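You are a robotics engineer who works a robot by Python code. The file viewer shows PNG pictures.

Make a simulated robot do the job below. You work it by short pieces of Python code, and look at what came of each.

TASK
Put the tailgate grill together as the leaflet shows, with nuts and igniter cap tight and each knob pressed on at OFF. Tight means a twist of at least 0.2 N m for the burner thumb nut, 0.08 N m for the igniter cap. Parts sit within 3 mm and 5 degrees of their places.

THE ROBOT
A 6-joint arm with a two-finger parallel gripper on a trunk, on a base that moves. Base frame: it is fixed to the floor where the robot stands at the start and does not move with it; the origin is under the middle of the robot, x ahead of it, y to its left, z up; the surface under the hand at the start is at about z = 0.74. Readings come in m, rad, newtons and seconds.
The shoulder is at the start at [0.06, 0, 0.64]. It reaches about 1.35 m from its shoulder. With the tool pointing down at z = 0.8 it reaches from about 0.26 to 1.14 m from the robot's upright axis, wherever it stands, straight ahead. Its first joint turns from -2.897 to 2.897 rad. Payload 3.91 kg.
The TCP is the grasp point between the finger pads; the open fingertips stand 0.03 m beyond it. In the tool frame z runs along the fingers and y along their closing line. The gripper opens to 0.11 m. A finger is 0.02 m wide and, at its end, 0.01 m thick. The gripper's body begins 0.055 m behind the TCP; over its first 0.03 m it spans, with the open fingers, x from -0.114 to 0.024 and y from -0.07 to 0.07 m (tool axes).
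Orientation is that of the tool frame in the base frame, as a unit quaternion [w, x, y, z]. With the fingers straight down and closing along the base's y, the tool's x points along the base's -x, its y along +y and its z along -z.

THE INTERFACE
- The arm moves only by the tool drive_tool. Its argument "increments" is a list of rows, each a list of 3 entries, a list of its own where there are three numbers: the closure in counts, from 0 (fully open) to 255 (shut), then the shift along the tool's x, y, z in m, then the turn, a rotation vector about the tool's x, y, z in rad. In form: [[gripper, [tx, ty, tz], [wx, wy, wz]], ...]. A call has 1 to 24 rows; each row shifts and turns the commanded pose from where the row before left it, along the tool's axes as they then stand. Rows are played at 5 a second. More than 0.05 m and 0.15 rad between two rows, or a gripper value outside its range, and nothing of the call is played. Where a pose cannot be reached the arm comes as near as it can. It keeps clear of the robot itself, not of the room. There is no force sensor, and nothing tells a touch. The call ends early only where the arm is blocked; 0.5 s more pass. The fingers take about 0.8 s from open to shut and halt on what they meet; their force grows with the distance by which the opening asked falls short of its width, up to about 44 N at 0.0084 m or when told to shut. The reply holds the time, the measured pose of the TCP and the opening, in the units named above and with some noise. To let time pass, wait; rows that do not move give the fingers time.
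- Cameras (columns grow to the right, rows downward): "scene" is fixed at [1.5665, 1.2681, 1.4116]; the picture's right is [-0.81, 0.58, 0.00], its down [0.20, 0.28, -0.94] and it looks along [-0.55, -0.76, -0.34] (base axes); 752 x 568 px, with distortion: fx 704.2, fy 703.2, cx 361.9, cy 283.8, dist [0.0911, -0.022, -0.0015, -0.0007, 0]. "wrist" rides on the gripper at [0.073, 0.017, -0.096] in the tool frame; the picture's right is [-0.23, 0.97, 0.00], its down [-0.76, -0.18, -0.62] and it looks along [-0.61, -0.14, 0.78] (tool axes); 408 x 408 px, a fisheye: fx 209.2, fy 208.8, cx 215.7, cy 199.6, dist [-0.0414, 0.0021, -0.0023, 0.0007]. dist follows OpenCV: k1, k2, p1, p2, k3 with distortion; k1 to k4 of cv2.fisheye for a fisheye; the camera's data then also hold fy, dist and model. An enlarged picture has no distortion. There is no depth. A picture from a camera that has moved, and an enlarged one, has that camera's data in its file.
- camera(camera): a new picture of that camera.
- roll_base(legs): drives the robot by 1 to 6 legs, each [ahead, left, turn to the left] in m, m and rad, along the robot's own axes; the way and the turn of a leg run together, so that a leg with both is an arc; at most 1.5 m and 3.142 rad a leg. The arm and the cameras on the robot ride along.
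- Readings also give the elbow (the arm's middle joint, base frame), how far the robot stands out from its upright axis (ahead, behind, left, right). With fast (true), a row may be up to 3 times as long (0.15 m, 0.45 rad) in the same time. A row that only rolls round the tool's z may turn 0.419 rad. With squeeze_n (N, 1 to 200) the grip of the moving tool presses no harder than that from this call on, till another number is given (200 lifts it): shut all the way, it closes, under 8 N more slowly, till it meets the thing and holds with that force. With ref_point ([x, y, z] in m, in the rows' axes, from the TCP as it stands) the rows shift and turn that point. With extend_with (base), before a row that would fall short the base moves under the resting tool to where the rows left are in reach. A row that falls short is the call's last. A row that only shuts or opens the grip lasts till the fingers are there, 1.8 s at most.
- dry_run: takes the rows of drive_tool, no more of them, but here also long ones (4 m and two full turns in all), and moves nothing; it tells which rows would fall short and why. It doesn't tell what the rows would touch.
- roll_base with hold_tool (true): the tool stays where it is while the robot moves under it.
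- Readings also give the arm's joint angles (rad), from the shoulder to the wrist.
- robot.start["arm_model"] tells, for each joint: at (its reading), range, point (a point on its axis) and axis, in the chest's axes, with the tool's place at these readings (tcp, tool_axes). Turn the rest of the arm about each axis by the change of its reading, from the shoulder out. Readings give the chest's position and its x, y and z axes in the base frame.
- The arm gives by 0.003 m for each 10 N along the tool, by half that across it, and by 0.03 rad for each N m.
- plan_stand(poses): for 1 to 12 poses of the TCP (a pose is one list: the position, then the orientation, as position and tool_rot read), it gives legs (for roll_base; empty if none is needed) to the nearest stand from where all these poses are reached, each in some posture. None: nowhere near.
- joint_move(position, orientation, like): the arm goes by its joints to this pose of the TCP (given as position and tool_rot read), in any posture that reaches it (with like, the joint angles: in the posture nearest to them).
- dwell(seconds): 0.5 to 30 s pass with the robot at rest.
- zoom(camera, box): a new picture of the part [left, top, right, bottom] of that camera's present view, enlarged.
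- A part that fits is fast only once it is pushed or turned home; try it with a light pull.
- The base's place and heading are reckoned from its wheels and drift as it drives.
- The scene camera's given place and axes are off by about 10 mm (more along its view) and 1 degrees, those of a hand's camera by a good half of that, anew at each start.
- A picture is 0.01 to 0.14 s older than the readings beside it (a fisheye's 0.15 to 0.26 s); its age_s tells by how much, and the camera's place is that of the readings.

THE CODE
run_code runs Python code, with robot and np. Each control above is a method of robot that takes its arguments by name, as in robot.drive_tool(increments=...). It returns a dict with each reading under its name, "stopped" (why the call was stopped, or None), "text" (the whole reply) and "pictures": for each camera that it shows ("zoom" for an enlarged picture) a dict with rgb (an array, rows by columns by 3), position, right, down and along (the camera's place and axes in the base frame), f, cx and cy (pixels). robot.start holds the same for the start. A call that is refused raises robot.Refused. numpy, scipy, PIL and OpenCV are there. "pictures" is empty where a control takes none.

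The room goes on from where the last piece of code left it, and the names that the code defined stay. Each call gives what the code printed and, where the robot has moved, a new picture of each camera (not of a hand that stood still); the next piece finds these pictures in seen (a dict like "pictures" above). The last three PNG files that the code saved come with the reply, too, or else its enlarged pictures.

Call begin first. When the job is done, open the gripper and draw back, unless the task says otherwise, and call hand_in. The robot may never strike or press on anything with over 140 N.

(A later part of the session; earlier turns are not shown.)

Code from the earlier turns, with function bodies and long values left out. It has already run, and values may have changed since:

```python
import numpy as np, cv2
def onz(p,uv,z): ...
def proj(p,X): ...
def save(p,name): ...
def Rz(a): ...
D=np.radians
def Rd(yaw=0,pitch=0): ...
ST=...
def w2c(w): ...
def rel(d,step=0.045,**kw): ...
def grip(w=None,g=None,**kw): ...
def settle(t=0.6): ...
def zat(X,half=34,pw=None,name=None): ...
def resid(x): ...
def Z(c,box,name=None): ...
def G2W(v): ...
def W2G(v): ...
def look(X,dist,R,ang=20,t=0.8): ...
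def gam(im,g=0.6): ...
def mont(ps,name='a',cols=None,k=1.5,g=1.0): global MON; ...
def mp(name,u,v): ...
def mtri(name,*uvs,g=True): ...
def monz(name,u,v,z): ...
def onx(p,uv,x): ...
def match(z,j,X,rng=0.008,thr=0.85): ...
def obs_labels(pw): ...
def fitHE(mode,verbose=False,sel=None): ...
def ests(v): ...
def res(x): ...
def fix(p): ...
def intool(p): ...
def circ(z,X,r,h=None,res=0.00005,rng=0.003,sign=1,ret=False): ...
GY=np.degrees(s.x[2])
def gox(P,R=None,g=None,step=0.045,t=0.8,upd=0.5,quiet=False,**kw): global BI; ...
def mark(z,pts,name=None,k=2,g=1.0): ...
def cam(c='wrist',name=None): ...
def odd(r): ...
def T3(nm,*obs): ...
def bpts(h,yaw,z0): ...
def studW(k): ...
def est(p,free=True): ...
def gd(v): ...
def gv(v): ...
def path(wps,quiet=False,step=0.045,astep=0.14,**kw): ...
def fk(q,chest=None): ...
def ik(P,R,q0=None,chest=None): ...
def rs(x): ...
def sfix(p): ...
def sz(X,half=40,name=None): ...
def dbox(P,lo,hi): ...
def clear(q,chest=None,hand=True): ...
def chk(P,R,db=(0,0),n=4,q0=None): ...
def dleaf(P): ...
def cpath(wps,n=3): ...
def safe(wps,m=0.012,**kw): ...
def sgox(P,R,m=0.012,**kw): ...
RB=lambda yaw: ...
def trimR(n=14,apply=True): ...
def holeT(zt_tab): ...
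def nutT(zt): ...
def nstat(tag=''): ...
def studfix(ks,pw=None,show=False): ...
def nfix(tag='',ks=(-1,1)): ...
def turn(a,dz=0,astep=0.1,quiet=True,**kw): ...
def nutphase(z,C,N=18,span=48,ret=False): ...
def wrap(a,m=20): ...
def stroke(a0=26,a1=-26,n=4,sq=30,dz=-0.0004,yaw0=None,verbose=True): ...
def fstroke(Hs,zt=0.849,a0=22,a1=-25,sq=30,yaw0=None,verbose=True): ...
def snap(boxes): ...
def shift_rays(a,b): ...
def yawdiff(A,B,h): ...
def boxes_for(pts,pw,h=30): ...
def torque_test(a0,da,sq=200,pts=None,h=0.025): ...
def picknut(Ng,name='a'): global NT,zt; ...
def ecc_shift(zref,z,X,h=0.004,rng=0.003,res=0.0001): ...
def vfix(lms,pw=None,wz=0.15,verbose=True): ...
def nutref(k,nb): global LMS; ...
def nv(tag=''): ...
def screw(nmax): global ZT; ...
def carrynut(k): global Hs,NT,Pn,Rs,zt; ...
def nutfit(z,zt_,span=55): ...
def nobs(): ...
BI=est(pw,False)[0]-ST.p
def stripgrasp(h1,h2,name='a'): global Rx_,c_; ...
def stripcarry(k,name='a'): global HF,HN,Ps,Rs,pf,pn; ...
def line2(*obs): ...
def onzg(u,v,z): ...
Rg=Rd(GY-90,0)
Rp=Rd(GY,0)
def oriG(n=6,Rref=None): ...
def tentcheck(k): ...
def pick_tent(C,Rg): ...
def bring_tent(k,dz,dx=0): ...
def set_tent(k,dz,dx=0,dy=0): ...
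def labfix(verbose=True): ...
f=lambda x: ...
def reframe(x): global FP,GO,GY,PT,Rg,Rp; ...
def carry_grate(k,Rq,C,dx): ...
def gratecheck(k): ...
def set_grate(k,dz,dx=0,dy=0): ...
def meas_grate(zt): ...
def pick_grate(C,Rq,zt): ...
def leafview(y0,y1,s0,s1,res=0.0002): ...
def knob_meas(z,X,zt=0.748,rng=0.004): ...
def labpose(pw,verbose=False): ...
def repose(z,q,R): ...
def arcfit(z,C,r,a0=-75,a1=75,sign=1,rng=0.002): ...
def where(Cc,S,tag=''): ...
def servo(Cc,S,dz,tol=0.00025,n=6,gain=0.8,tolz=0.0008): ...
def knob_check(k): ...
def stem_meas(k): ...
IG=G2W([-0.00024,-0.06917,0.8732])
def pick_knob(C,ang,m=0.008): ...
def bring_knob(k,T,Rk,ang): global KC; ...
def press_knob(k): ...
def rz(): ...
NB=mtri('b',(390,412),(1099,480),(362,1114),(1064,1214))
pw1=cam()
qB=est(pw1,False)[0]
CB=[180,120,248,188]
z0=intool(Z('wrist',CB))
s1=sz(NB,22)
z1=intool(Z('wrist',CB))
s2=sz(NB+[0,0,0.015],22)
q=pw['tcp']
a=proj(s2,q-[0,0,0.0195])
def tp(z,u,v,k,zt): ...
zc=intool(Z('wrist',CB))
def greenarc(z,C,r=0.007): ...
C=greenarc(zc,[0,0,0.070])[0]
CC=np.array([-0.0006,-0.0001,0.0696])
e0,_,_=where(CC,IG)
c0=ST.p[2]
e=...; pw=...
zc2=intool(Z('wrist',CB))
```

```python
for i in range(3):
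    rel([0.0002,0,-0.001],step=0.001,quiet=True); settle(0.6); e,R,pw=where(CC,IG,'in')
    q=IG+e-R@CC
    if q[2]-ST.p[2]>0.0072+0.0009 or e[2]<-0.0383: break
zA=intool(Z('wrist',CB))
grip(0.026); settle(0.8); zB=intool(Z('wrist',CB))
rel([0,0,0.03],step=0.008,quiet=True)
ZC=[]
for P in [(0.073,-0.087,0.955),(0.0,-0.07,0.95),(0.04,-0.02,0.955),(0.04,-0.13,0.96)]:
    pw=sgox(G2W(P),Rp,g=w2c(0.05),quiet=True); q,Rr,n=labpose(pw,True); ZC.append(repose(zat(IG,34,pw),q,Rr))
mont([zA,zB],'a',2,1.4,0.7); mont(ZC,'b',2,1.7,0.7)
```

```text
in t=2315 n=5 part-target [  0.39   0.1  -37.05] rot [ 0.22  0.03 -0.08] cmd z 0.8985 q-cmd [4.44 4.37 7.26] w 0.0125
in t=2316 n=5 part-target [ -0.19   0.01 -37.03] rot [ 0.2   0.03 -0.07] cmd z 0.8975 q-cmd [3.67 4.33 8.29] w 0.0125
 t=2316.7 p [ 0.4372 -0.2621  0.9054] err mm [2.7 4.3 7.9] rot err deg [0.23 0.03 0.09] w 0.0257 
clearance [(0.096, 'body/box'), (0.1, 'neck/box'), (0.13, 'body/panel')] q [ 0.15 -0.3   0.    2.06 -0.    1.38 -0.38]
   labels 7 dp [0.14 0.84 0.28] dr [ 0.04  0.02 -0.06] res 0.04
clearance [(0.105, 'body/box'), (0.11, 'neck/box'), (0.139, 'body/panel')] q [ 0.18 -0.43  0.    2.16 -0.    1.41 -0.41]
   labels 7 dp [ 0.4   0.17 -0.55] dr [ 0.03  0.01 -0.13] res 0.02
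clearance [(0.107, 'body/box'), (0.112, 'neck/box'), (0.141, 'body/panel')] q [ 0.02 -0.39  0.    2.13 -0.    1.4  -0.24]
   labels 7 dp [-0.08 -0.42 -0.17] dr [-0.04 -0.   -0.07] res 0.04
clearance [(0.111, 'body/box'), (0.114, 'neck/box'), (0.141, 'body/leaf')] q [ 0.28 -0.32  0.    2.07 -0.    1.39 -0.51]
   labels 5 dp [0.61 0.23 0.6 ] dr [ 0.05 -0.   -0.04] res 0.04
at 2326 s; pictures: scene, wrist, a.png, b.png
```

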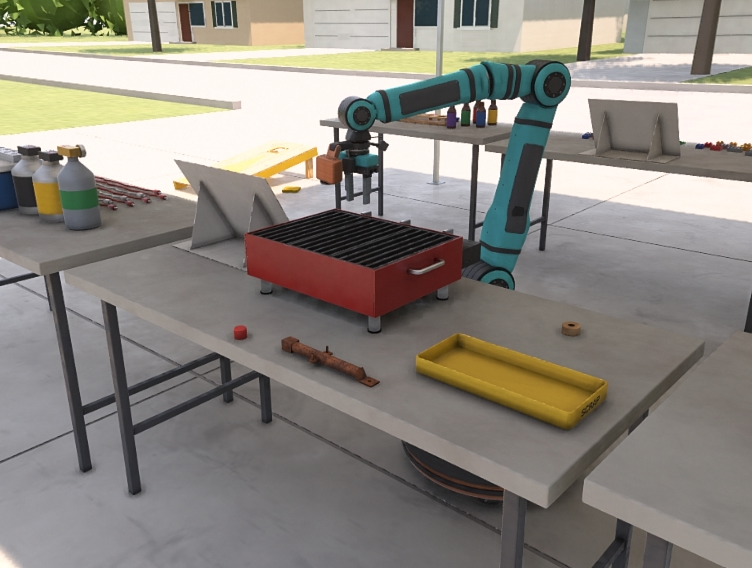

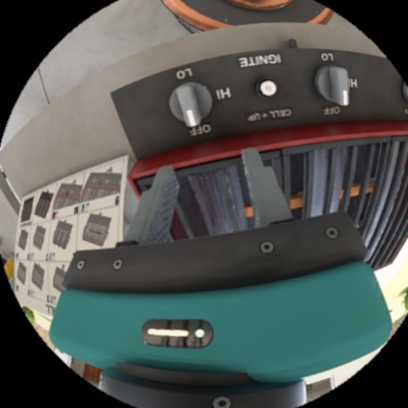

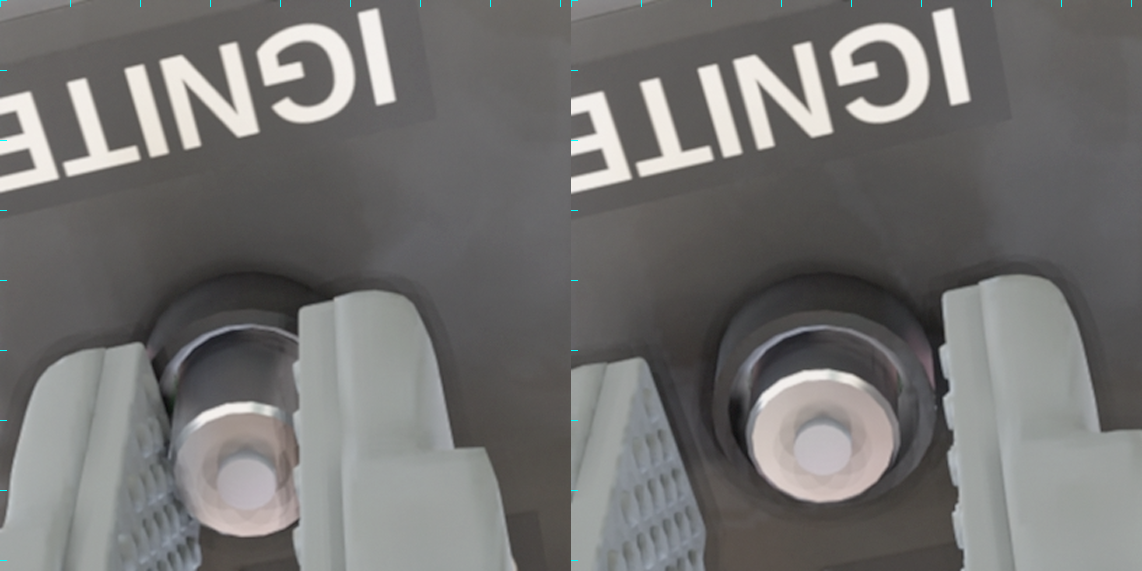

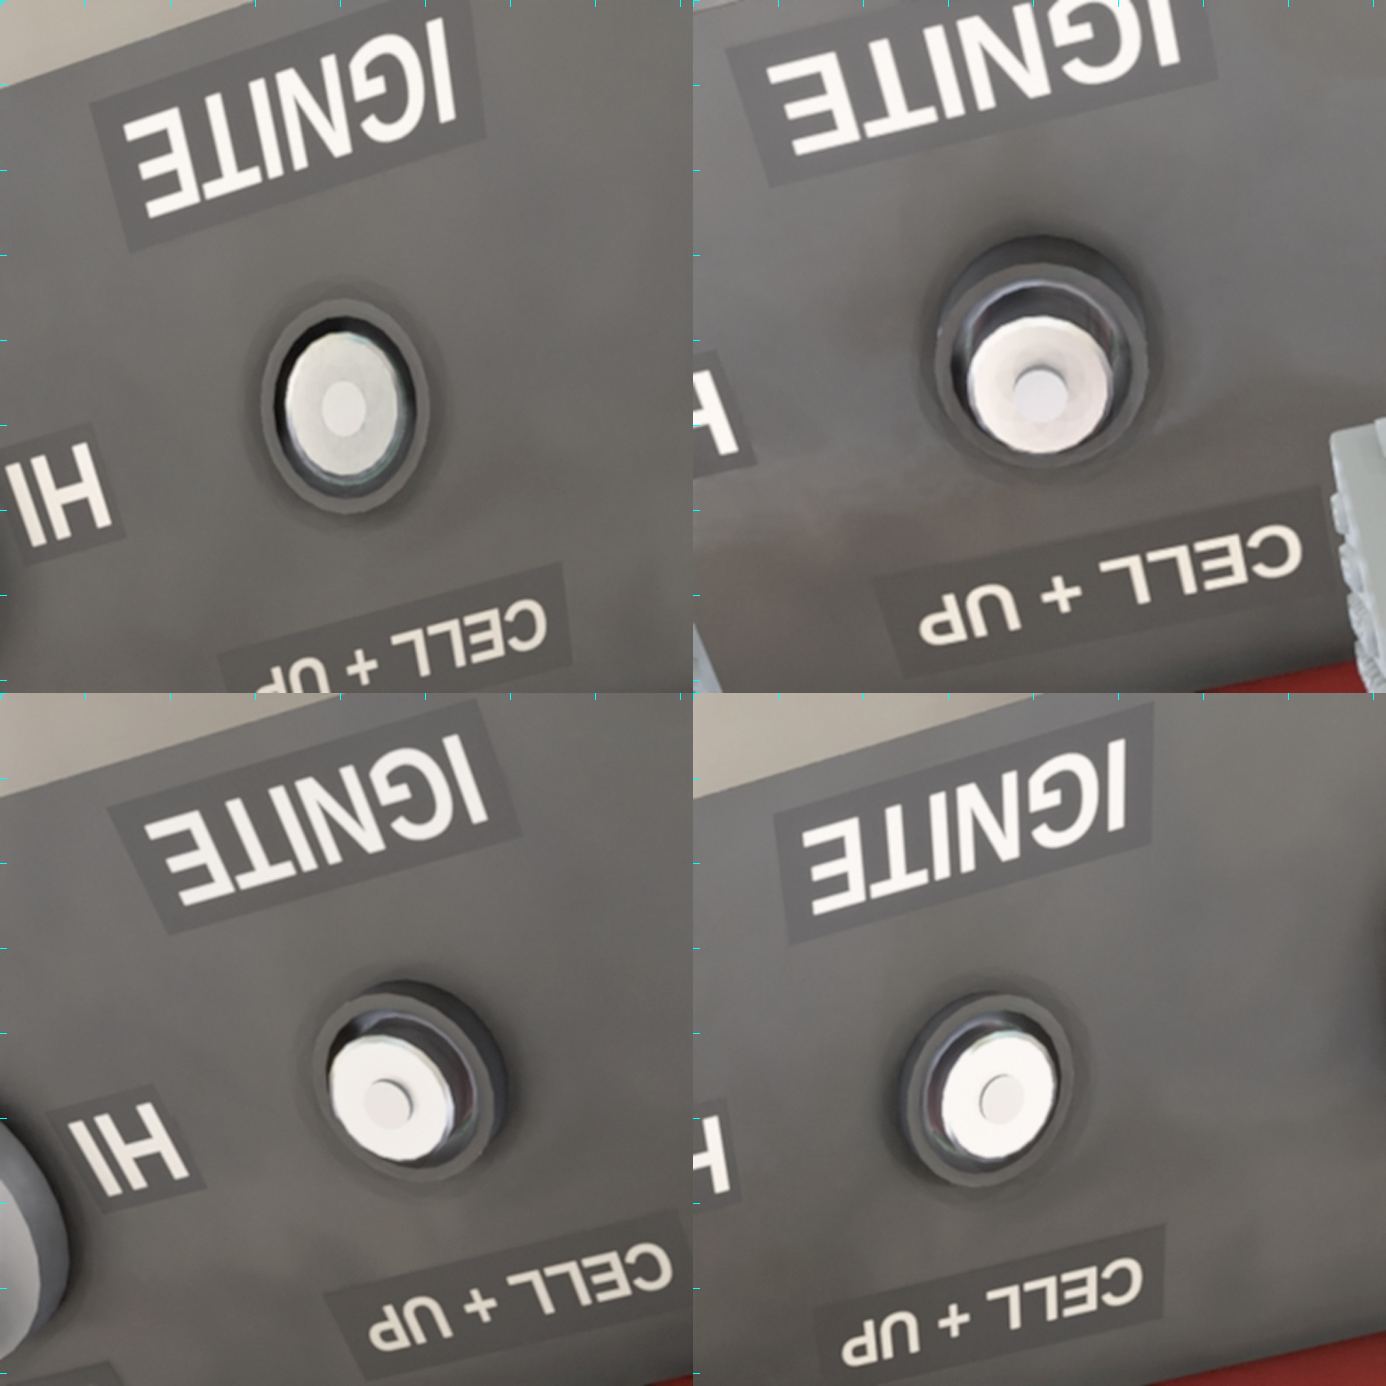

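```python
NT=mtri('b',(343,408),(1041,398),(387,1101),(1002,1098))
safe([(G2W([0.1,-0.05,1.0])-BI,Rp),(G2W([0.50,-0.03,0.98])-BI,Rg)])
C0=G2W([0.55,-0.005,0.755]); ZP=[]
for P,R in [((0.555,-0.06,0.86),Rg),((0.55,-0.005,0.84),Rd(GY-90,20)),((0.54,-0.005,0.84),Rd(GY,20)),((0.55,-0.005,0.84),Rd(GY,0))]:
    pw=sgox(G2W(P),R,m=0.025); pw=gox(G2W(P),None,quiet=True); ZP.append(zat(C0,34,pw))
mont(ZP,'b',2,1.7,0.9); z=sz(C0,14,'s')
```

```text
W [ 0.4376 -0.2611  0.8799] G [-0.0005 -0.0691  0.8799] [0.1, 0.3, 0.4, 0.1]
clearance [(0.086, 'upper/panel'), (0.088, 'upper/table'), (0.125, 'body/box')] q [-0.11  0.4   0.    1.23 -0.    1.51  1.45]
 t=2329.6 p [ 0.9178 -0.1113  0.9797] err mm [3.4 5.2 5.5] rot err deg [ 0.02 -0.16 -0.11] w 0.0497 
clearance [(0.046, 'upper/panel'), (0.062, 'upper/table'), (0.09, 'upper/box')] q [-0.08  0.51  0.    1.27 -0.    1.36  1.43]
t=2332 G [ 0.5546 -0.0608  0.8606] err mm (G) [-0.4 -0.8  0.6] rot [ 0.06 -0.14  0.01] w 0.0497
clearance [(0.048, 'upper/panel'), (0.064, 'upper/table'), (0.093, 'upper/box')] q [-0.22  0.49  0.    1.36 -0.36  1.3   1.67]
t=2335 G [ 0.5511 -0.0033  0.8394] err mm (G) [ 1.1  1.7 -0.6] rot [-0.18 -0.15  0.02] w 0.0497
clearance [(0.043, 'cam/box'), (0.056, 'upper/panel'), (0.069, 'upper/table')] q [-0.13  0.36  0.    1.56  0.04  0.87 -0.11]
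t=2341 G [ 0.5402 -0.0058  0.8413] err mm (G) [ 0.2 -0.8  1.3] rot [-0.06  0.03  0.04] w 0.0497
clearance [(0.05, 'upper/panel'), (0.058, 'cam/box'), (0.065, 'upper/table')] q [-0.14  0.5   0.    1.34 -0.    1.31 -0.08]
t=2344 G [ 0.5503 -0.005   0.8392] err mm (G) [ 0.3 -0.  -0.8] rot [ 0.23 -0.03 -0.02] w 0.0497
at 2345 s; pictures: scene, wrist, b.png, s.png
```

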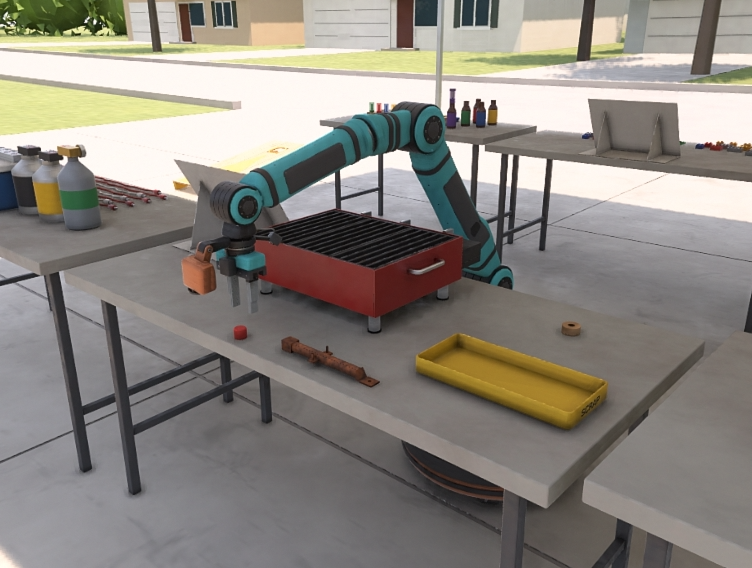

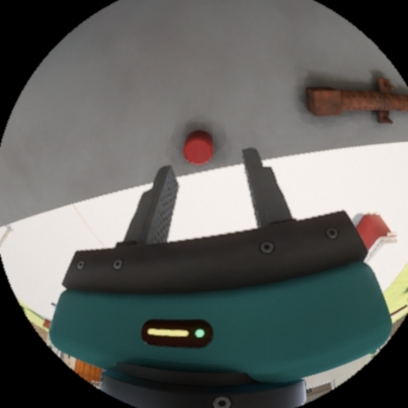

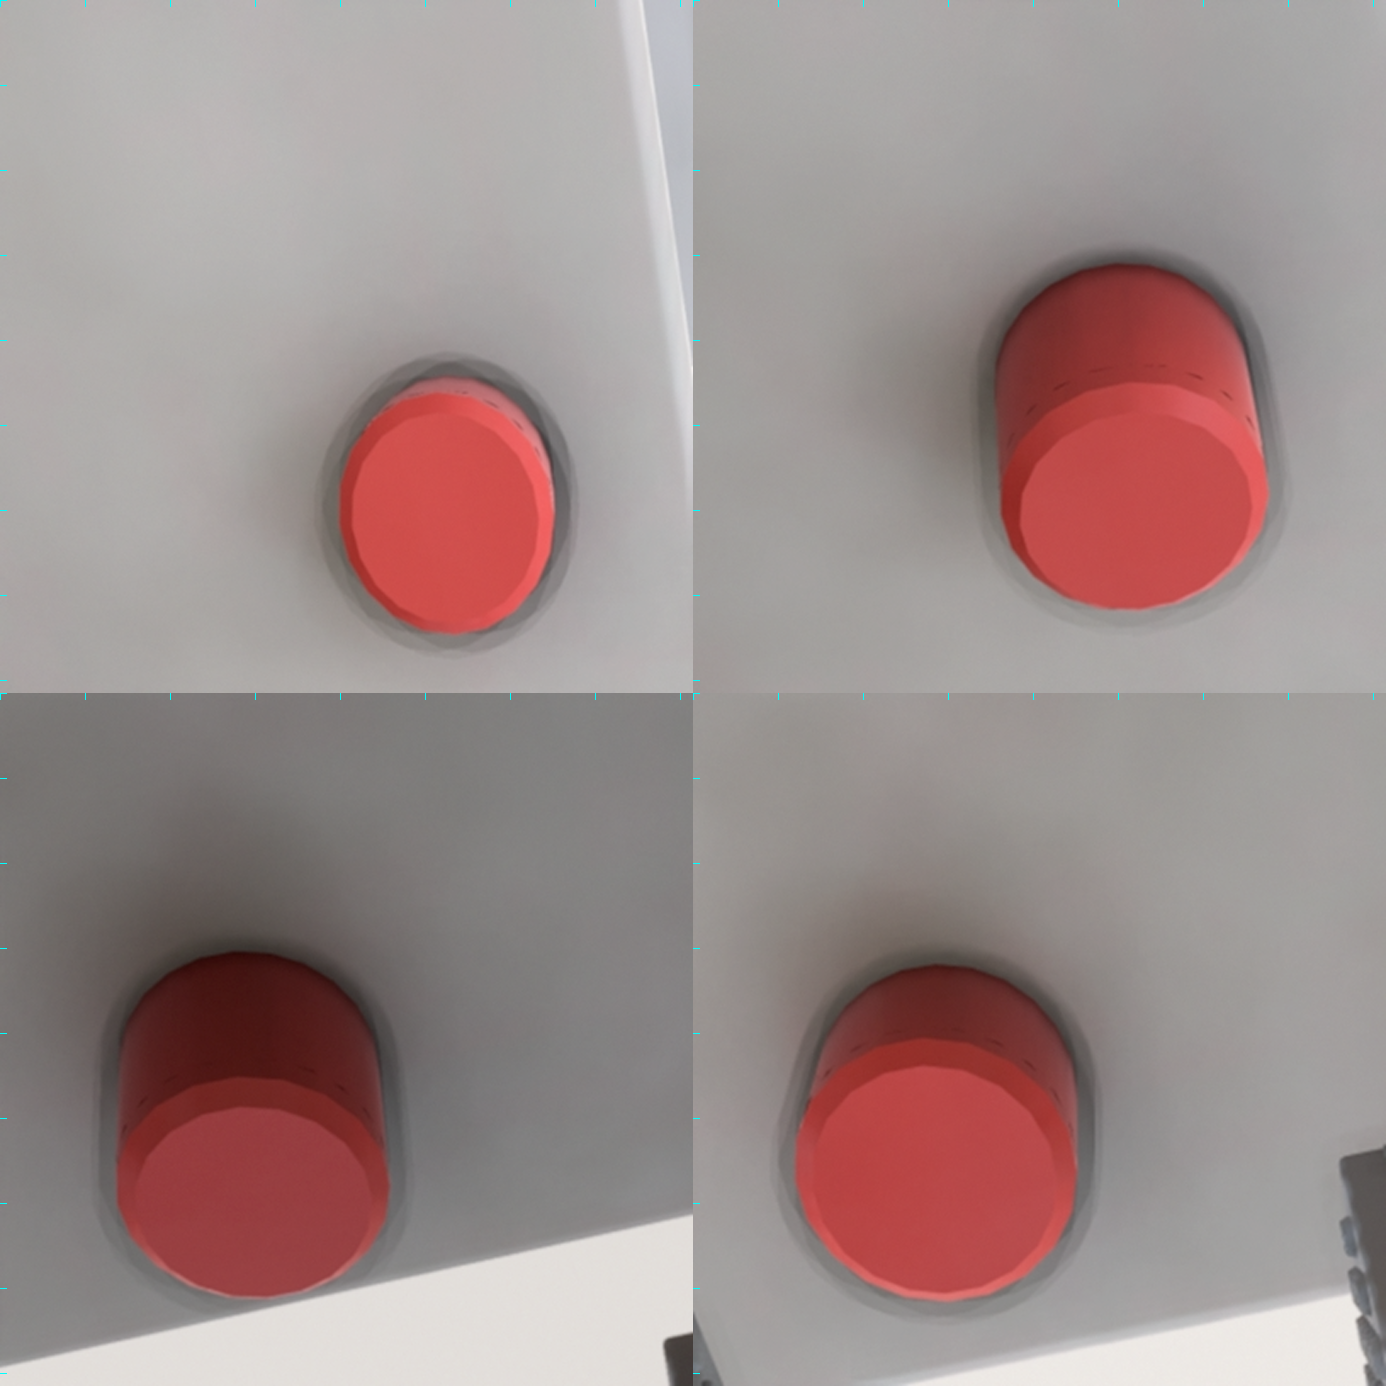

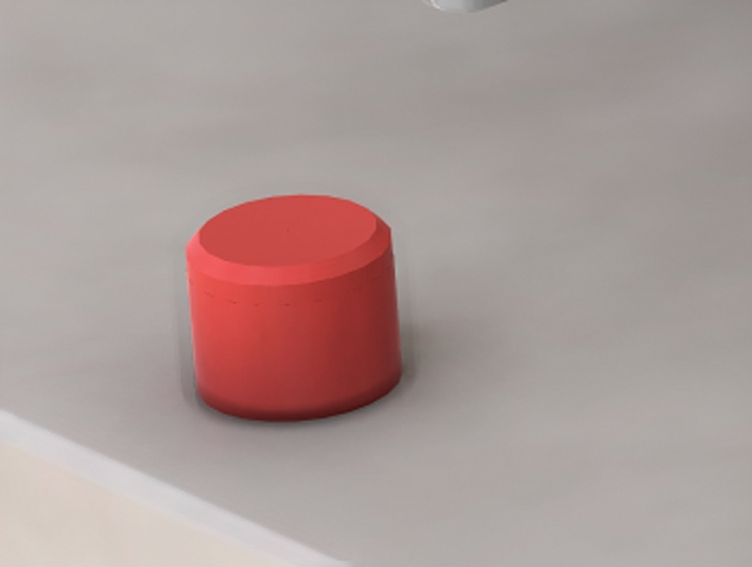

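```python
CT_=mtri('b',(446,521),(1136,509),(253,1202),(936,1177))
def redpic(z):
    g=dict(z); im=z['rgb'].astype(np.float32); y=np.clip((im[...,0]-0.5*(im[...,1]+im[...,2]))/(im.sum(2)+30)*900,0,255).astype(np.uint8); g['rgb']=np.dstack([y,y,y]); return g
for r in (0.013,0.0135,0.014,0.0145):
    print(r,[(np.round(W2G(y)[:2]*1000,1).tolist(),round(m,2)) for y,m,_ in [circ(redpic(z),CT_-[0,0,0.002],r,rng=0.0015,res=0.0001,ret=True) for z in ZP]])
ims=[mark(z,[np.r_[CT_[:2]+0.0135*np.array([np.cos(a),np.sin(a)]),h] for a in np.linspace(0,2*np.pi,19) for h in (0.74,CT_[2]-0.002)],None,2) for z in ZP]
mont(ims,'a',2,1.4)
```

```text
W [ 0.9692 -0.0883  0.7621] G [ 0.5561 -0.0182  0.7621] [0.8, 0.9, 0.7, 0.4]
0.013 [([558.4, -16.0], 0.31), ([554.5, -19.5], 0.32), ([558.6, -20.3], 0.29), ([557.2, -19.8], 0.31)]
0.0135 [([558.1, -16.4], 0.35), ([554.6, -18.9], 0.38), ([558.5, -19.6], 0.35), ([557.6, -19.0], 0.35)]
0.014 [([555.8, -19.5], 0.41), ([555.4, -18.5], 0.49), ([558.2, -18.9], 0.41), ([557.2, -18.3], 0.46)]
0.0145 [([556.2, -18.9], 0.81), ([555.5, -17.9], 0.61), ([557.5, -18.6], 0.55), ([556.5, -18.0], 0.64)]
at 2345 s; pictures: a.png
```

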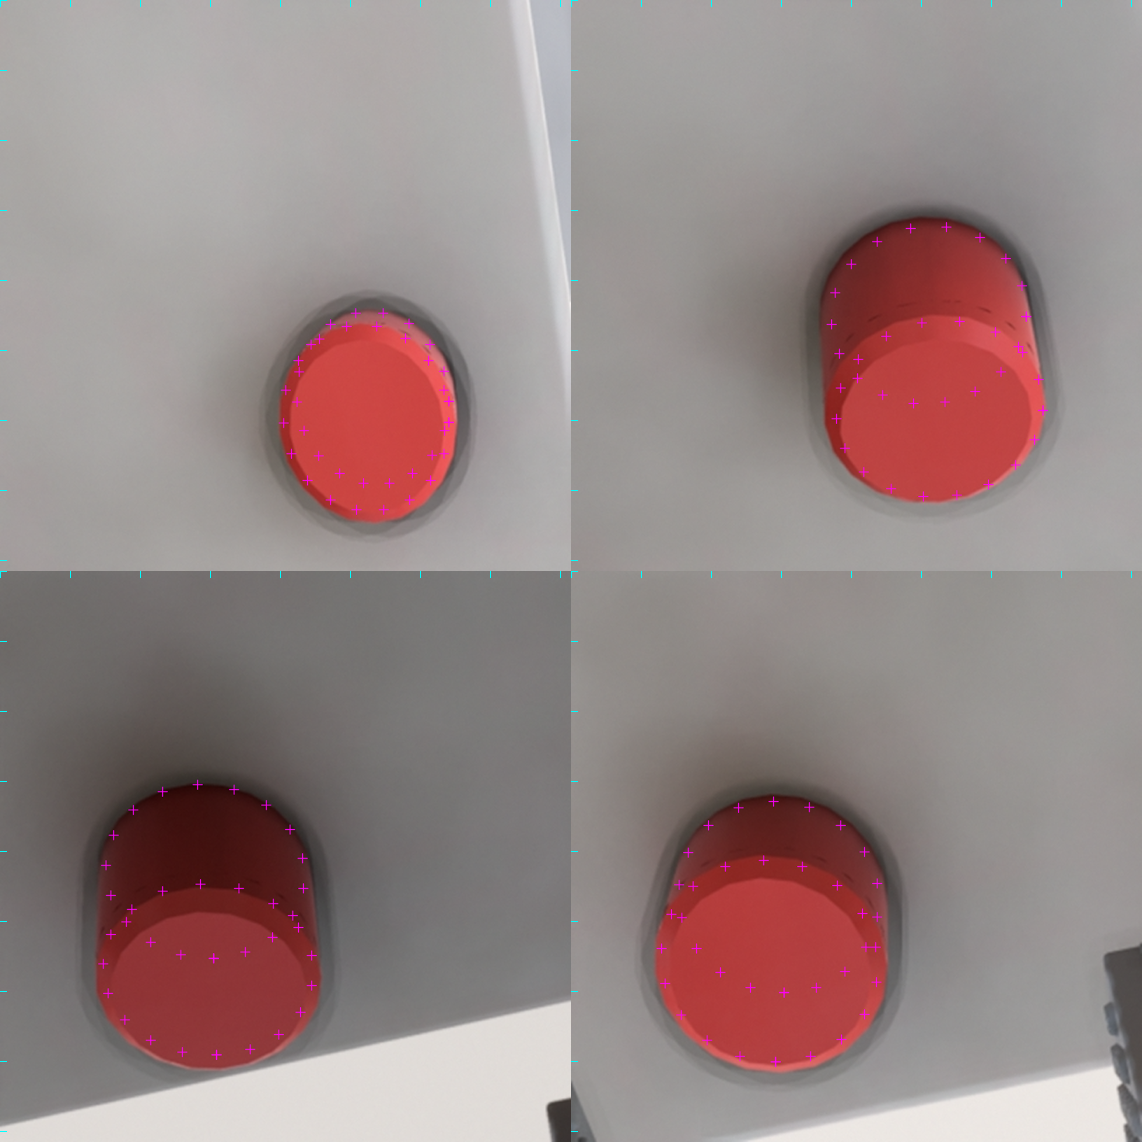

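```python
T=G2W([0.5564,-0.0184,0.7745]); chk(T,Rp,n=3)
pw=sgox(T+[0,0,0.04],Rp,g=w2c(0.045),m=0.025,step=0.015); trimR(1); pw=gox(T+[0,0,0.024],Rp,step=0.01); pw=gox(T+[0,0,0.022],None)
z=zat(CT_,34,pw); Y,m,_=circ(redpic(z),CT_-[0,0,0.002],0.0145,rng=0.003,res=0.0001,ret=True); print(W2G(Y),m)
assert np.hypot(*(Y-T)[:2])<0.003
T[:2]=0.5*(T[:2]+Y[:2])
pw=gox(T+[0,0,0.005],None,step=0.005,upd=0.4); pw=gox(T,None,step=0.004,upd=0)
r=grip(g=255,squeeze_n=15); settle(0.8); pw1=cam(); qC=est(pw1,False)[0]; print('grasp at',ST.last['gripper_width'],W2G(qC))
PB=[170,125,250,205]
z0=intool(Z('wrist',PB))
pw=gox(T+[0,0,0.04],None,step=0.008,upd=0)
z1=intool(Z('wrist',PB)); mont([z0,z1],'a',2,1.6); s=sz(T+[0,0,0.02],18,'s')
def redarc(z,C,r=0.0145): return arcfit(redpic(z),C,r,-50,50,rng=0.002)
for zb in (0.033,0.034,0.035): print(redarc(z1,[0,0,zb]))
```

```text
[-0.13  0.54  0.    1.39 -0.    1.21 -0.1 ] e0.000 [(0.037, 'upper/panel'), (0.057, 'upper/table'), (0.079, 'upper/box')]
clearance [(0.043, 'upper/panel'), (0.06, 'upper/table'), (0.086, 'upper/box')] q [-0.13  0.52  0.    1.35 -0.    1.28 -0.1 ]
t=2347 G [ 0.5562 -0.0176  0.8131] err mm (G) [-0.2  0.8 -1.4] rot [ 0.17 -0.    0.04] w 0.0449
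rot offset [0.1653 0.0347 0.0402] sd [0. 0. 0.]
t=2348 G [ 0.557  -0.0183  0.8005] err mm (G) [0.6 0.1 2. ] rot [-0.2  -0.21  0.02] w 0.0449
t=2350 G [ 0.5554 -0.0192  0.7963] err mm (G) [-1.  -0.8 -0.2] rot [-0.25 -0.19  0.03] w 0.0449
[ 0.5562 -0.0178  0.7601] 0.6773995703839898
t=2352 G [ 0.5567 -0.0182  0.7786] err mm (G) [ 0.4 -0.1 -0.9] rot [-0.26 -0.21 -0.01] w 0.0449
t=2354 G [ 0.5562 -0.0186  0.7747] err mm (G) [-0.1 -0.5  0.2] rot [-0.24 -0.17  0.02] w 0.0449
 t=2355.1 p [ 0.969  -0.0881  0.7748] err mm [3.2 3.3 7. ] rot err deg [-0.34 -0.04 -0.03] w 0.0280 
grasp at 0.028 [ 0.5563 -0.0181  0.7749]
t=2358 G [ 0.5558 -0.0181  0.8148] err mm (G) [-0.5 -0.   0.3] rot [-0.32  0.03  0.01] w 0.0280
(array([0.0015, 0.0002, 0.033 ]), np.float64(0.05010230883176897), array([ 1.9753,  0.322 , 14.0631]))
(array([0.0011, 0.0001, 0.034 ]), np.float64(0.0404574093772498), array([ 1.4611,  0.1604, 14.1596]))
(array([ 0.0007, -0.0001,  0.035 ]), np.float64(0.02068955794893787), array([ 0.9406,  0.0044, 14.2624]))
at 2358 s; pictures: scene, wrist, a.png, s.png
```

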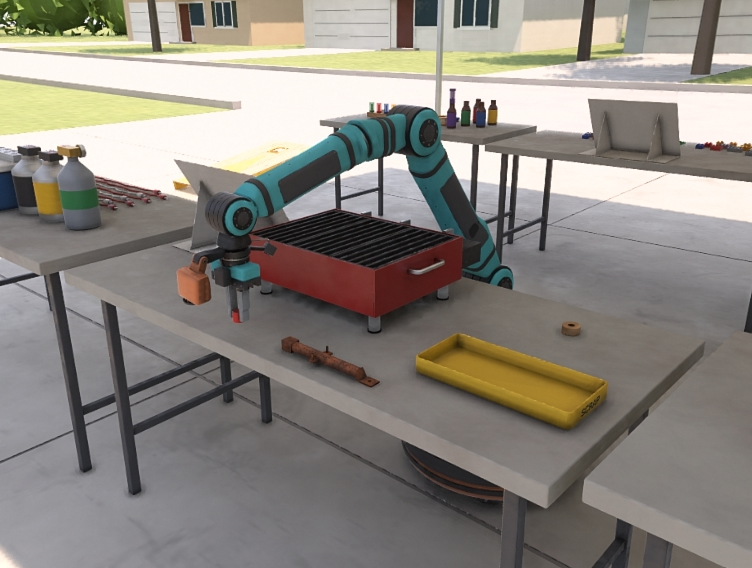

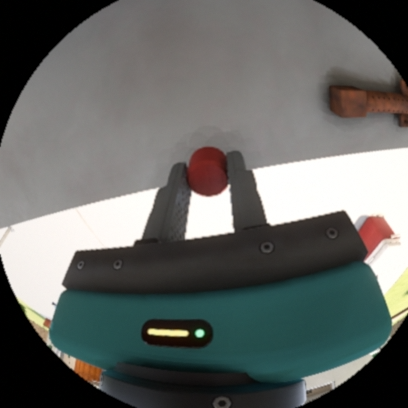

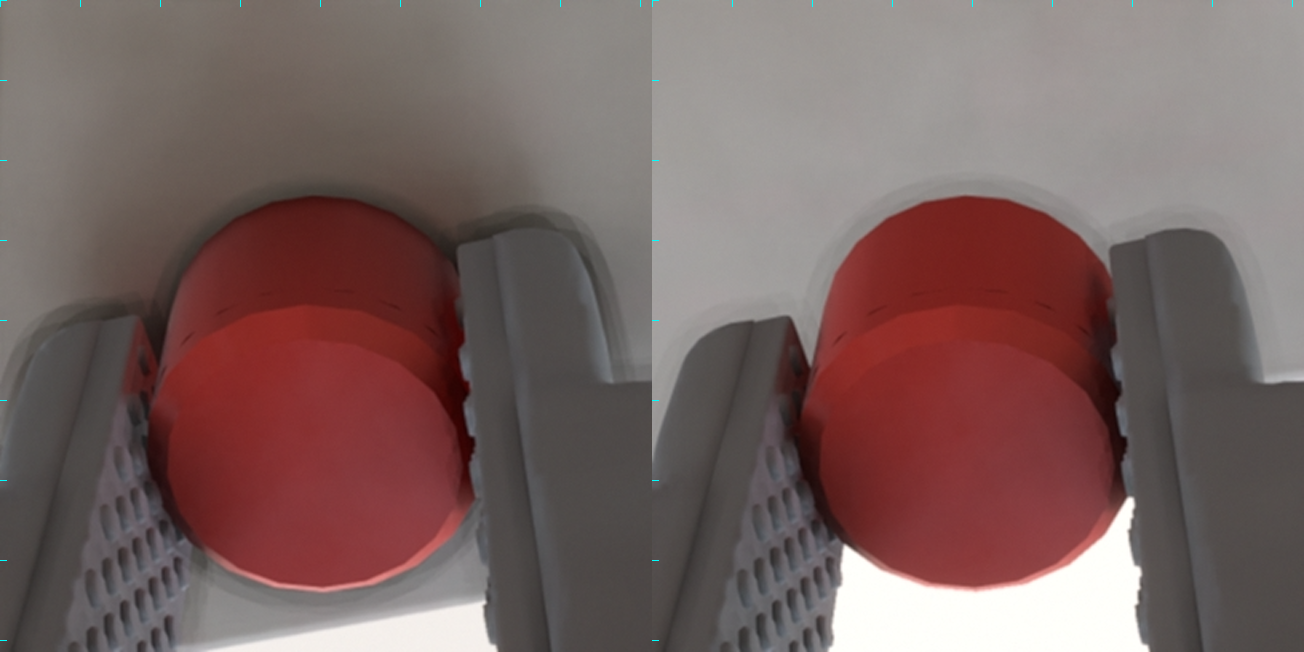

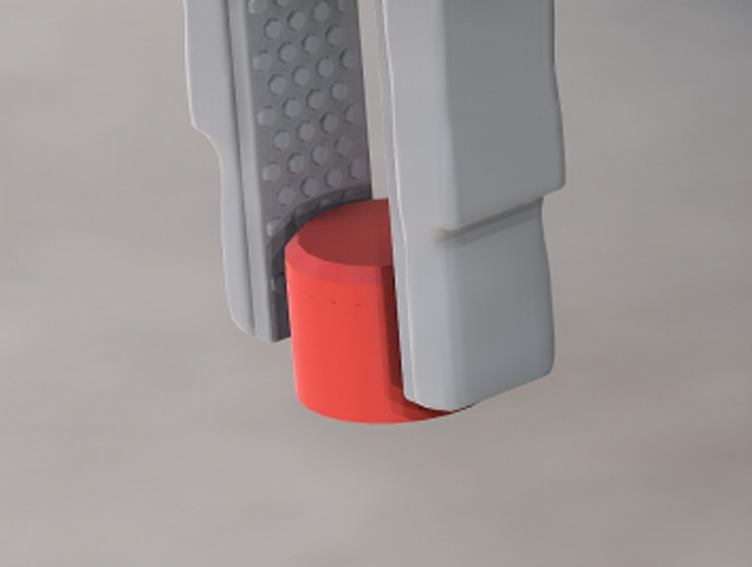

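```python
safe([(G2W([0.556,-0.018,0.99])-BI,Rp),(G2W([0.0,-0.069,0.99])-BI,Rp)],m=0.025,step=0.035)
pw=gox(IG+[0,0,0.07],Rp,step=0.01); trimR(1)
zp_=intool(Z('wrist',PB)); rp=redpic(zp_)
for zb in (0.0345,0.035,0.0355):
    print(zb,'near',arcfit(rp,[0,0,zb],0.0145,-50,50)[0]*1000,'far',arcfit(rp,[0,0,zb-0.020],0.0145,135,225)[0]*1000)
Y,m,im=circ(zp_,[0.0005,0,0.013],0.0125,rng=0.0015,res=0.0001,ret=True,sign=1); print(Y*1000,m)
Y2,m,im=circ(zp_,[0.0005,0,0.013],0.0125,rng=0.0015,res=0.0001,ret=True,sign=-1); print(Y2*1000,m)
C=np.array([0.0006,0,0.035])
save(mark(zp_,[C+[r*np.cos(a),r*np.sin(a),dz] for a in np.linspace(0,2*np.pi,25) for r,dz in ((0.0145,0),(0.0145,-0.020),(0.0125,-0.022))],None,2,0.7),'a.png')
```

```text
clearance [(0.046, 'upper/panel'), (0.062, 'upper/table'), (0.09, 'upper/box')] q [ 0.19 -0.44  0.    2.1  -0.    1.48 -0.41]
 t=2363.1 p [ 0.4352 -0.2591  0.9919] err mm [0.7 4.9 8.6] rot err deg [-0.23 -0.03 -0.03] w 0.0280 
t=2366 G [-0.0013 -0.0675  0.9428] err mm (G) [-1.   1.7 -0.4] rot [-0.29  0.03  0.02] w 0.0280
rot offset [-0.2923 -0.0325  0.0181] sd [0. 0. 0.]
0.0345 near [ 1.1258  0.0219 34.5   ] far [ 1.0553  0.0688 14.5   ]
0.035 near [ 0.9242 -0.0521 35.    ] far [ 0.6807 -0.0339 15.    ]
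0.0355 near [ 0.7155 -0.1058 35.5   ] far [ 0.3134 -0.1291 15.5   ]
[-0.6 -0.3 13. ] 0.30002782817020474
[ 0.3  0.3 13. ] 0.21330420368289124
at 2366 s; pictures: scene, wrist, a.png
```

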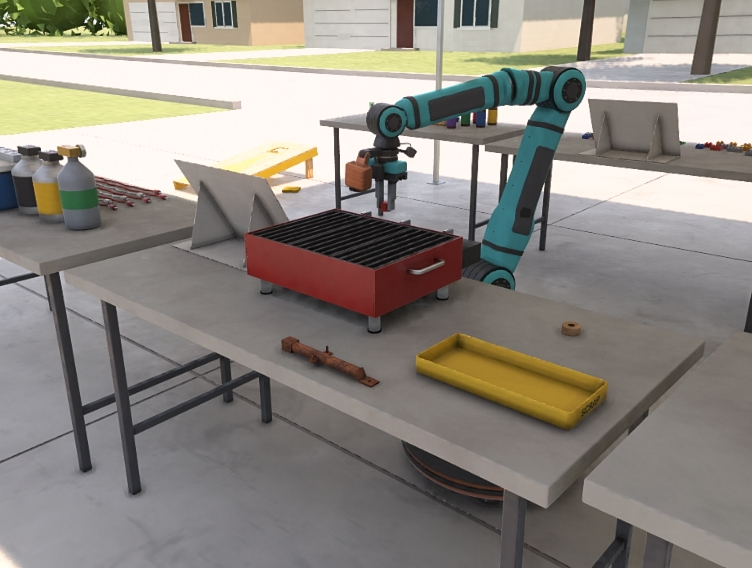

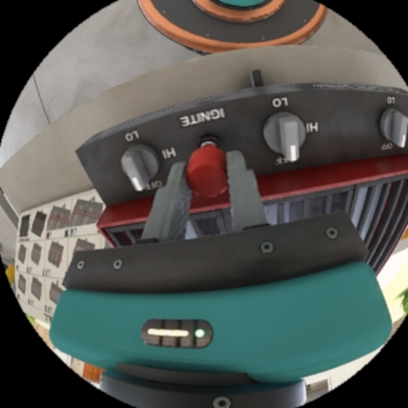

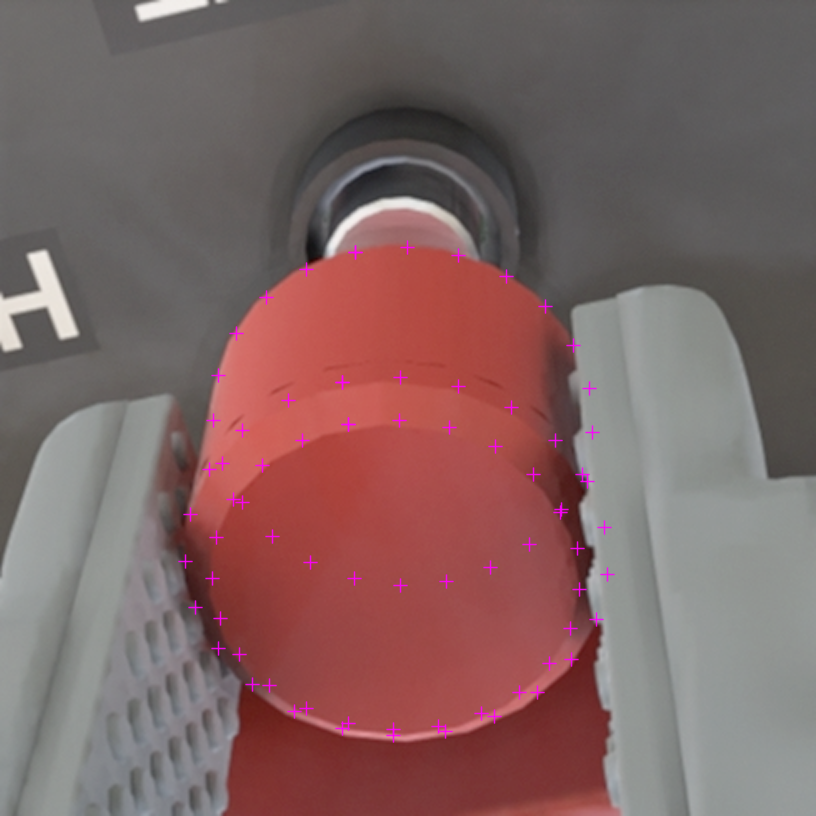

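```python
PC=np.array([0.0008,0.0,0.035])
pw=gox(IG-Rp@PC+[0,0,0.011],Rp,step=0.006)
print(servo(PC,IG,0.009,tol=0.0006,tolz=0.0015))
print(servo(PC,IG,0.0018,tol=0.0003,gain=0.75,n=8))
e0,_,_=where(PC,IG); c0=ST.p[2]; e=e0
for i in range(9):
    rel(-0.4*e*[1,1,0]+[0,0,-0.0012],step=0.001,quiet=True); settle(0.6); e,R,pw=where(PC,IG,'in')
    lag=(e[2]-e0[2])-(ST.p[2]-c0)
    if lag>0.0016: print('contact, lag',lag); break
zq=intool(Z('wrist',PB)); mont([zp_,zq],'a',2,1.6,0.7)
```

```text
t=2368 G [ 0.0003 -0.0686  0.9201] err mm (G) [-0.3  0.5  0.9] rot [ 0.09 -0.34  0.1 ] w 0.0280
 t=2368 n=3 part-target [-0.11  0.76 12.53] rot [ 0.11 -0.33  0.01] cmd z 0.9127 q-cmd [3.31 3.87 8.  ] w 0.0280
 t=2370 n=3 part-target [-0.37  0.35  9.11] rot [ 0.07 -0.32 -0.03] cmd z 0.9099 q-cmd [2.97 4.09 7.4 ] w 0.0280
True
 t=2370 n=3 part-target [-0.37  0.35  9.11] rot [ 0.07 -0.32 -0.03] cmd z 0.9099 q-cmd [2.97 4.09 7.4 ] w 0.0280
 t=2371 n=3 part-target [-0.17 -0.1   3.67] rot [ 0.13 -0.3  -0.01] cmd z 0.9044 q-cmd [2.9  3.86 7.45] w 0.0280
 t=2372 n=3 part-target [-0.03  0.47  2.75] rot [ 0.07 -0.29 -0.03] cmd z 0.9030 q-cmd [2.92 4.4  7.93] w 0.0280
 t=2373 n=3 part-target [ 0.03 -0.39  1.88] rot [ 0.1  -0.32 -0.01] cmd z 0.9023 q-cmd [2.94 3.88 7.77] w 0.0280
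 t=2374 n=3 part-target [ 0.02 -0.39  1.89] rot [ 0.1  -0.32 -0.01] cmd z 0.9023 q-cmd [2.96 3.59 7.84] w 0.0280
 t=2376 n=3 part-target [0.16 0.18 0.92] rot [ 0.09 -0.29  0.  ] cmd z 0.9022 q-cmd [3.13 3.86 6.94] w 0.0280
 t=2377 n=3 part-target [-0.45  0.1   2.04] rot [ 0.05 -0.35 -0.01] cmd z 0.9028 q-cmd [2.61 3.95 7.4 ] w 0.0280
 t=2378 n=3 part-target [-0.46  0.08  2.03] rot [ 0.06 -0.34 -0.  ] cmd z 0.9027 q-cmd [2.26 3.99 7.56] w 0.0280
False
 t=2379 n=3 part-target [ 0.37 -0.1   1.1 ] rot [ 0.08 -0.29 -0.01] cmd z 0.9025 q-cmd [2.78 3.86 6.8 ] w 0.0280
in t=2380 n=3 part-target [ 0.37 -0.1   1.08] rot [ 0.07 -0.29  0.  ] cmd z 0.9013 q-cmd [2.93 3.82 7.98] w 0.0280
in t=2382 n=3 part-target [-0.    0.37 -0.7 ] rot [ 0.1  -0.3  -0.01] cmd z 0.9001 q-cmd [2.7  4.24 7.4 ] w 0.0280
in t=2383 n=3 part-target [ 0.01 -0.62 -1.65] rot [ 0.1  -0.32 -0.01] cmd z 0.8989 q-cmd [2.7  3.39 7.66] w 0.0280
in t=2384 n=3 part-target [ 0.18 -0.03 -2.58] rot [ 0.06 -0.34 -0.01] cmd z 0.8977 q-cmd [2.86 3.75 7.93] w 0.0280
in t=2385 n=3 part-target [ 0.1   0.07 -3.4 ] rot [ 0.08 -0.3   0.01] cmd z 0.8965 q-cmd [2.88 3.83 8.31] w 0.0280
in t=2386 n=3 part-target [ 0.09  0.07 -3.41] rot [ 0.02 -0.3  -0.01] cmd z 0.8953 q-cmd [2.91 3.9  9.5 ] w 0.0280
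contact, lag 0.0026956836901365078
at 2386 s; pictures: scene, wrist, a.png
```

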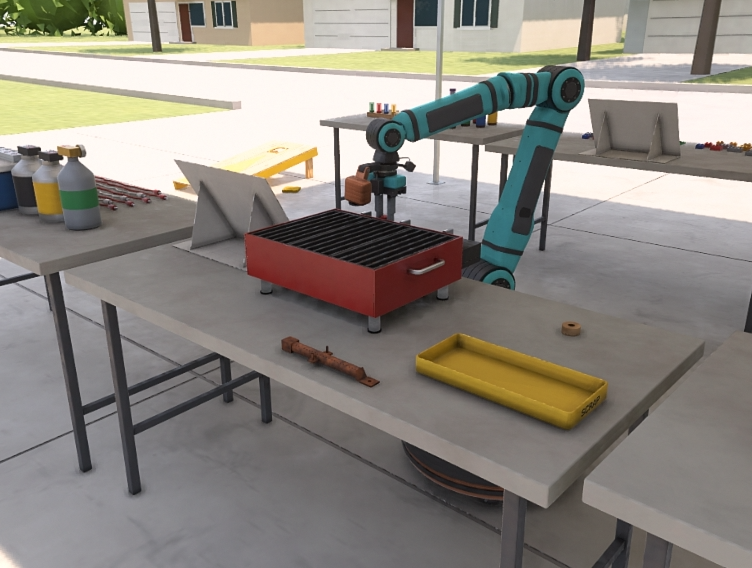

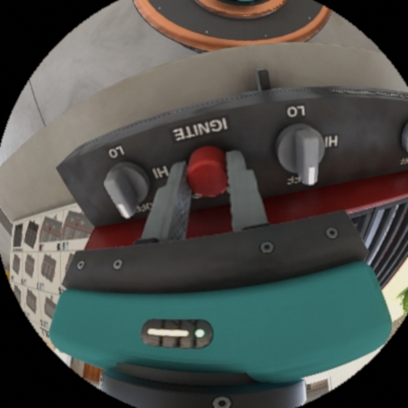

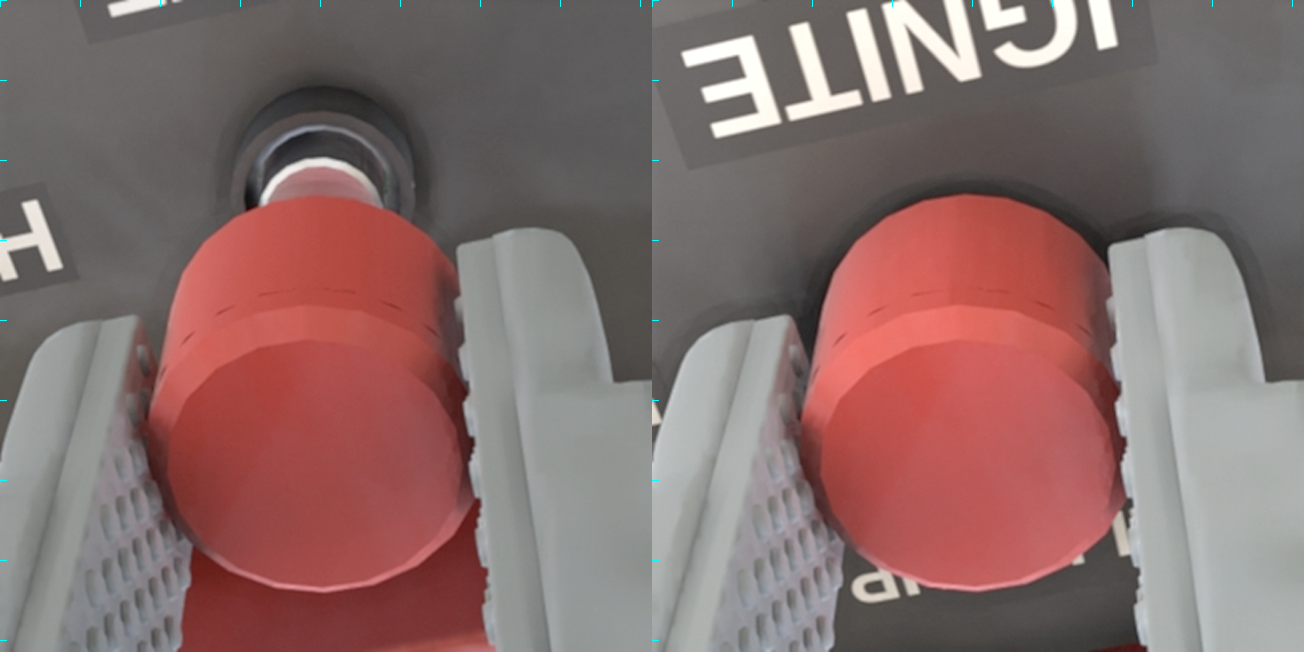

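```python
def capphase(z):
    """phase (deg, mod 18) of the cap's facets in the hand, from the dashes and the top chamfer"""
    ph=np.radians(np.arange(13-55,13+55,0.25)); hs=np.arange(0.0132,0.0148,0.0001)
    rr=0.0145-(0.015-hs)
    P=np.stack([PC[0]+np.outer(np.cos(ph),rr),PC[1]+np.outer(np.sin(ph),rr),np.tile(hs,(len(ph),1))],-1)
    m=proj(z,P.reshape(-1,3)).reshape(len(ph),len(hs),2).astype(np.float32); I=cv2.remap(z['rgb'].astype(np.float32).mean(2),m[...,0],m[...,1],cv2.INTER_CUBIC).mean(1)
    g=np.abs(np.gradient(cv2.GaussianBlur(I[None],(0,0),2)[0])); c=((g-g.mean())*np.exp(1j*20*ph)).sum()
    return round(np.degrees(np.angle(c))/20%18,1),round(abs(c)/g.sum(),2)
def cturn(deg,dz=0.0,C=None,astep=0.12):
    C=PC if C is None else C
    n=max(1,int(np.ceil(abs(D(deg))/astep))); R0_,p0=ST.R.copy(),ST.p.copy(); wps=[]
    for i in range(1,n+1):
        R=R0_@Rz(-D(deg)*i/n); wps.append((p0+(R0_-R)@C+[0,0,dz*i/n],R))
    path(wps,quiet=True,astep=0.15)
def yawG(R): 
    v=-(R[:,0])@Rz(D(GY)); return np.degrees(np.arctan2(v[1],v[0]))
ZQ=[zq]; print('phase',capphase(zq))
rel([0,0,0.0009],step=0.001,quiet=True)
for i in range(6):
    cturn(-30); settle(0.6); e,R,pw=where(PC,IG,'yaw %.0f'%yawG(ST.R)); z=intool(Z('wrist',PB)); ZQ.append(z); print('     phase',capphase(z),'j6',ST.last['joint angles'][6])
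mont(ZQ[1:],'a',3,1.2,0.7)
```

```text
phase (np.float64(10.7), np.float64(0.03))
yaw -30 t=2389 n=4 part-target [ 0.07  0.02 -3.69] rot [  0.08  -0.16 -30.04] cmd z 0.8962 q-cmd [2.97 3.84 8.32] w 0.0280
     phase (np.float64(6.4), np.float64(0.04)) j6 0.106
yaw -60 t=2391 n=2 part-target [ 0.12 -0.09 -3.92] rot [  0.14  -0.27 -60.09] cmd z 0.8962 q-cmd [2.94 3.76 8.08] w 0.0280
     phase (np.float64(6.1), np.float64(0.14)) j6 0.632
yaw -90 t=2393 n=2 part-target [ 0.1  -0.11 -4.21] rot [  0.04  -0.13 -90.01] cmd z 0.8962 q-cmd [3.03 3.76 7.8 ] w 0.0280
     phase (np.float64(6.6), np.float64(0.24)) j6 1.155
yaw -120 t=2395 n=3 part-target [ 0.02 -0.13 -4.18] rot [  -0.02   -0.25 -120.11] cmd z 0.8962 q-cmd [2.96 3.83 7.82] w 0.0280
     phase (np.float64(5.6), np.float64(0.18)) j6 1.681
few labels 0
yaw -150 t=2397 n=0 part-target [-0.57 -0.41 -4.76] rot [  -0.06   -0.14 -149.99] cmd z 0.8962 q-cmd [2.44 3.5  7.25] w 0.0280
     phase (np.float64(6.6), np.float64(0.26)) j6 2.203
few labels 1
yaw 180 t=2399 n=1 part-target [-0.2  -0.62 -4.95] rot [  0.03   0.07 179.98] cmd z 0.8962 q-cmd [2.82 3.25 7.06] w 0.0280
     phase (np.float64(7.1), np.float64(0.2)) j6 2.73
at 2399 s; pictures: scene, wrist, a.png
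```

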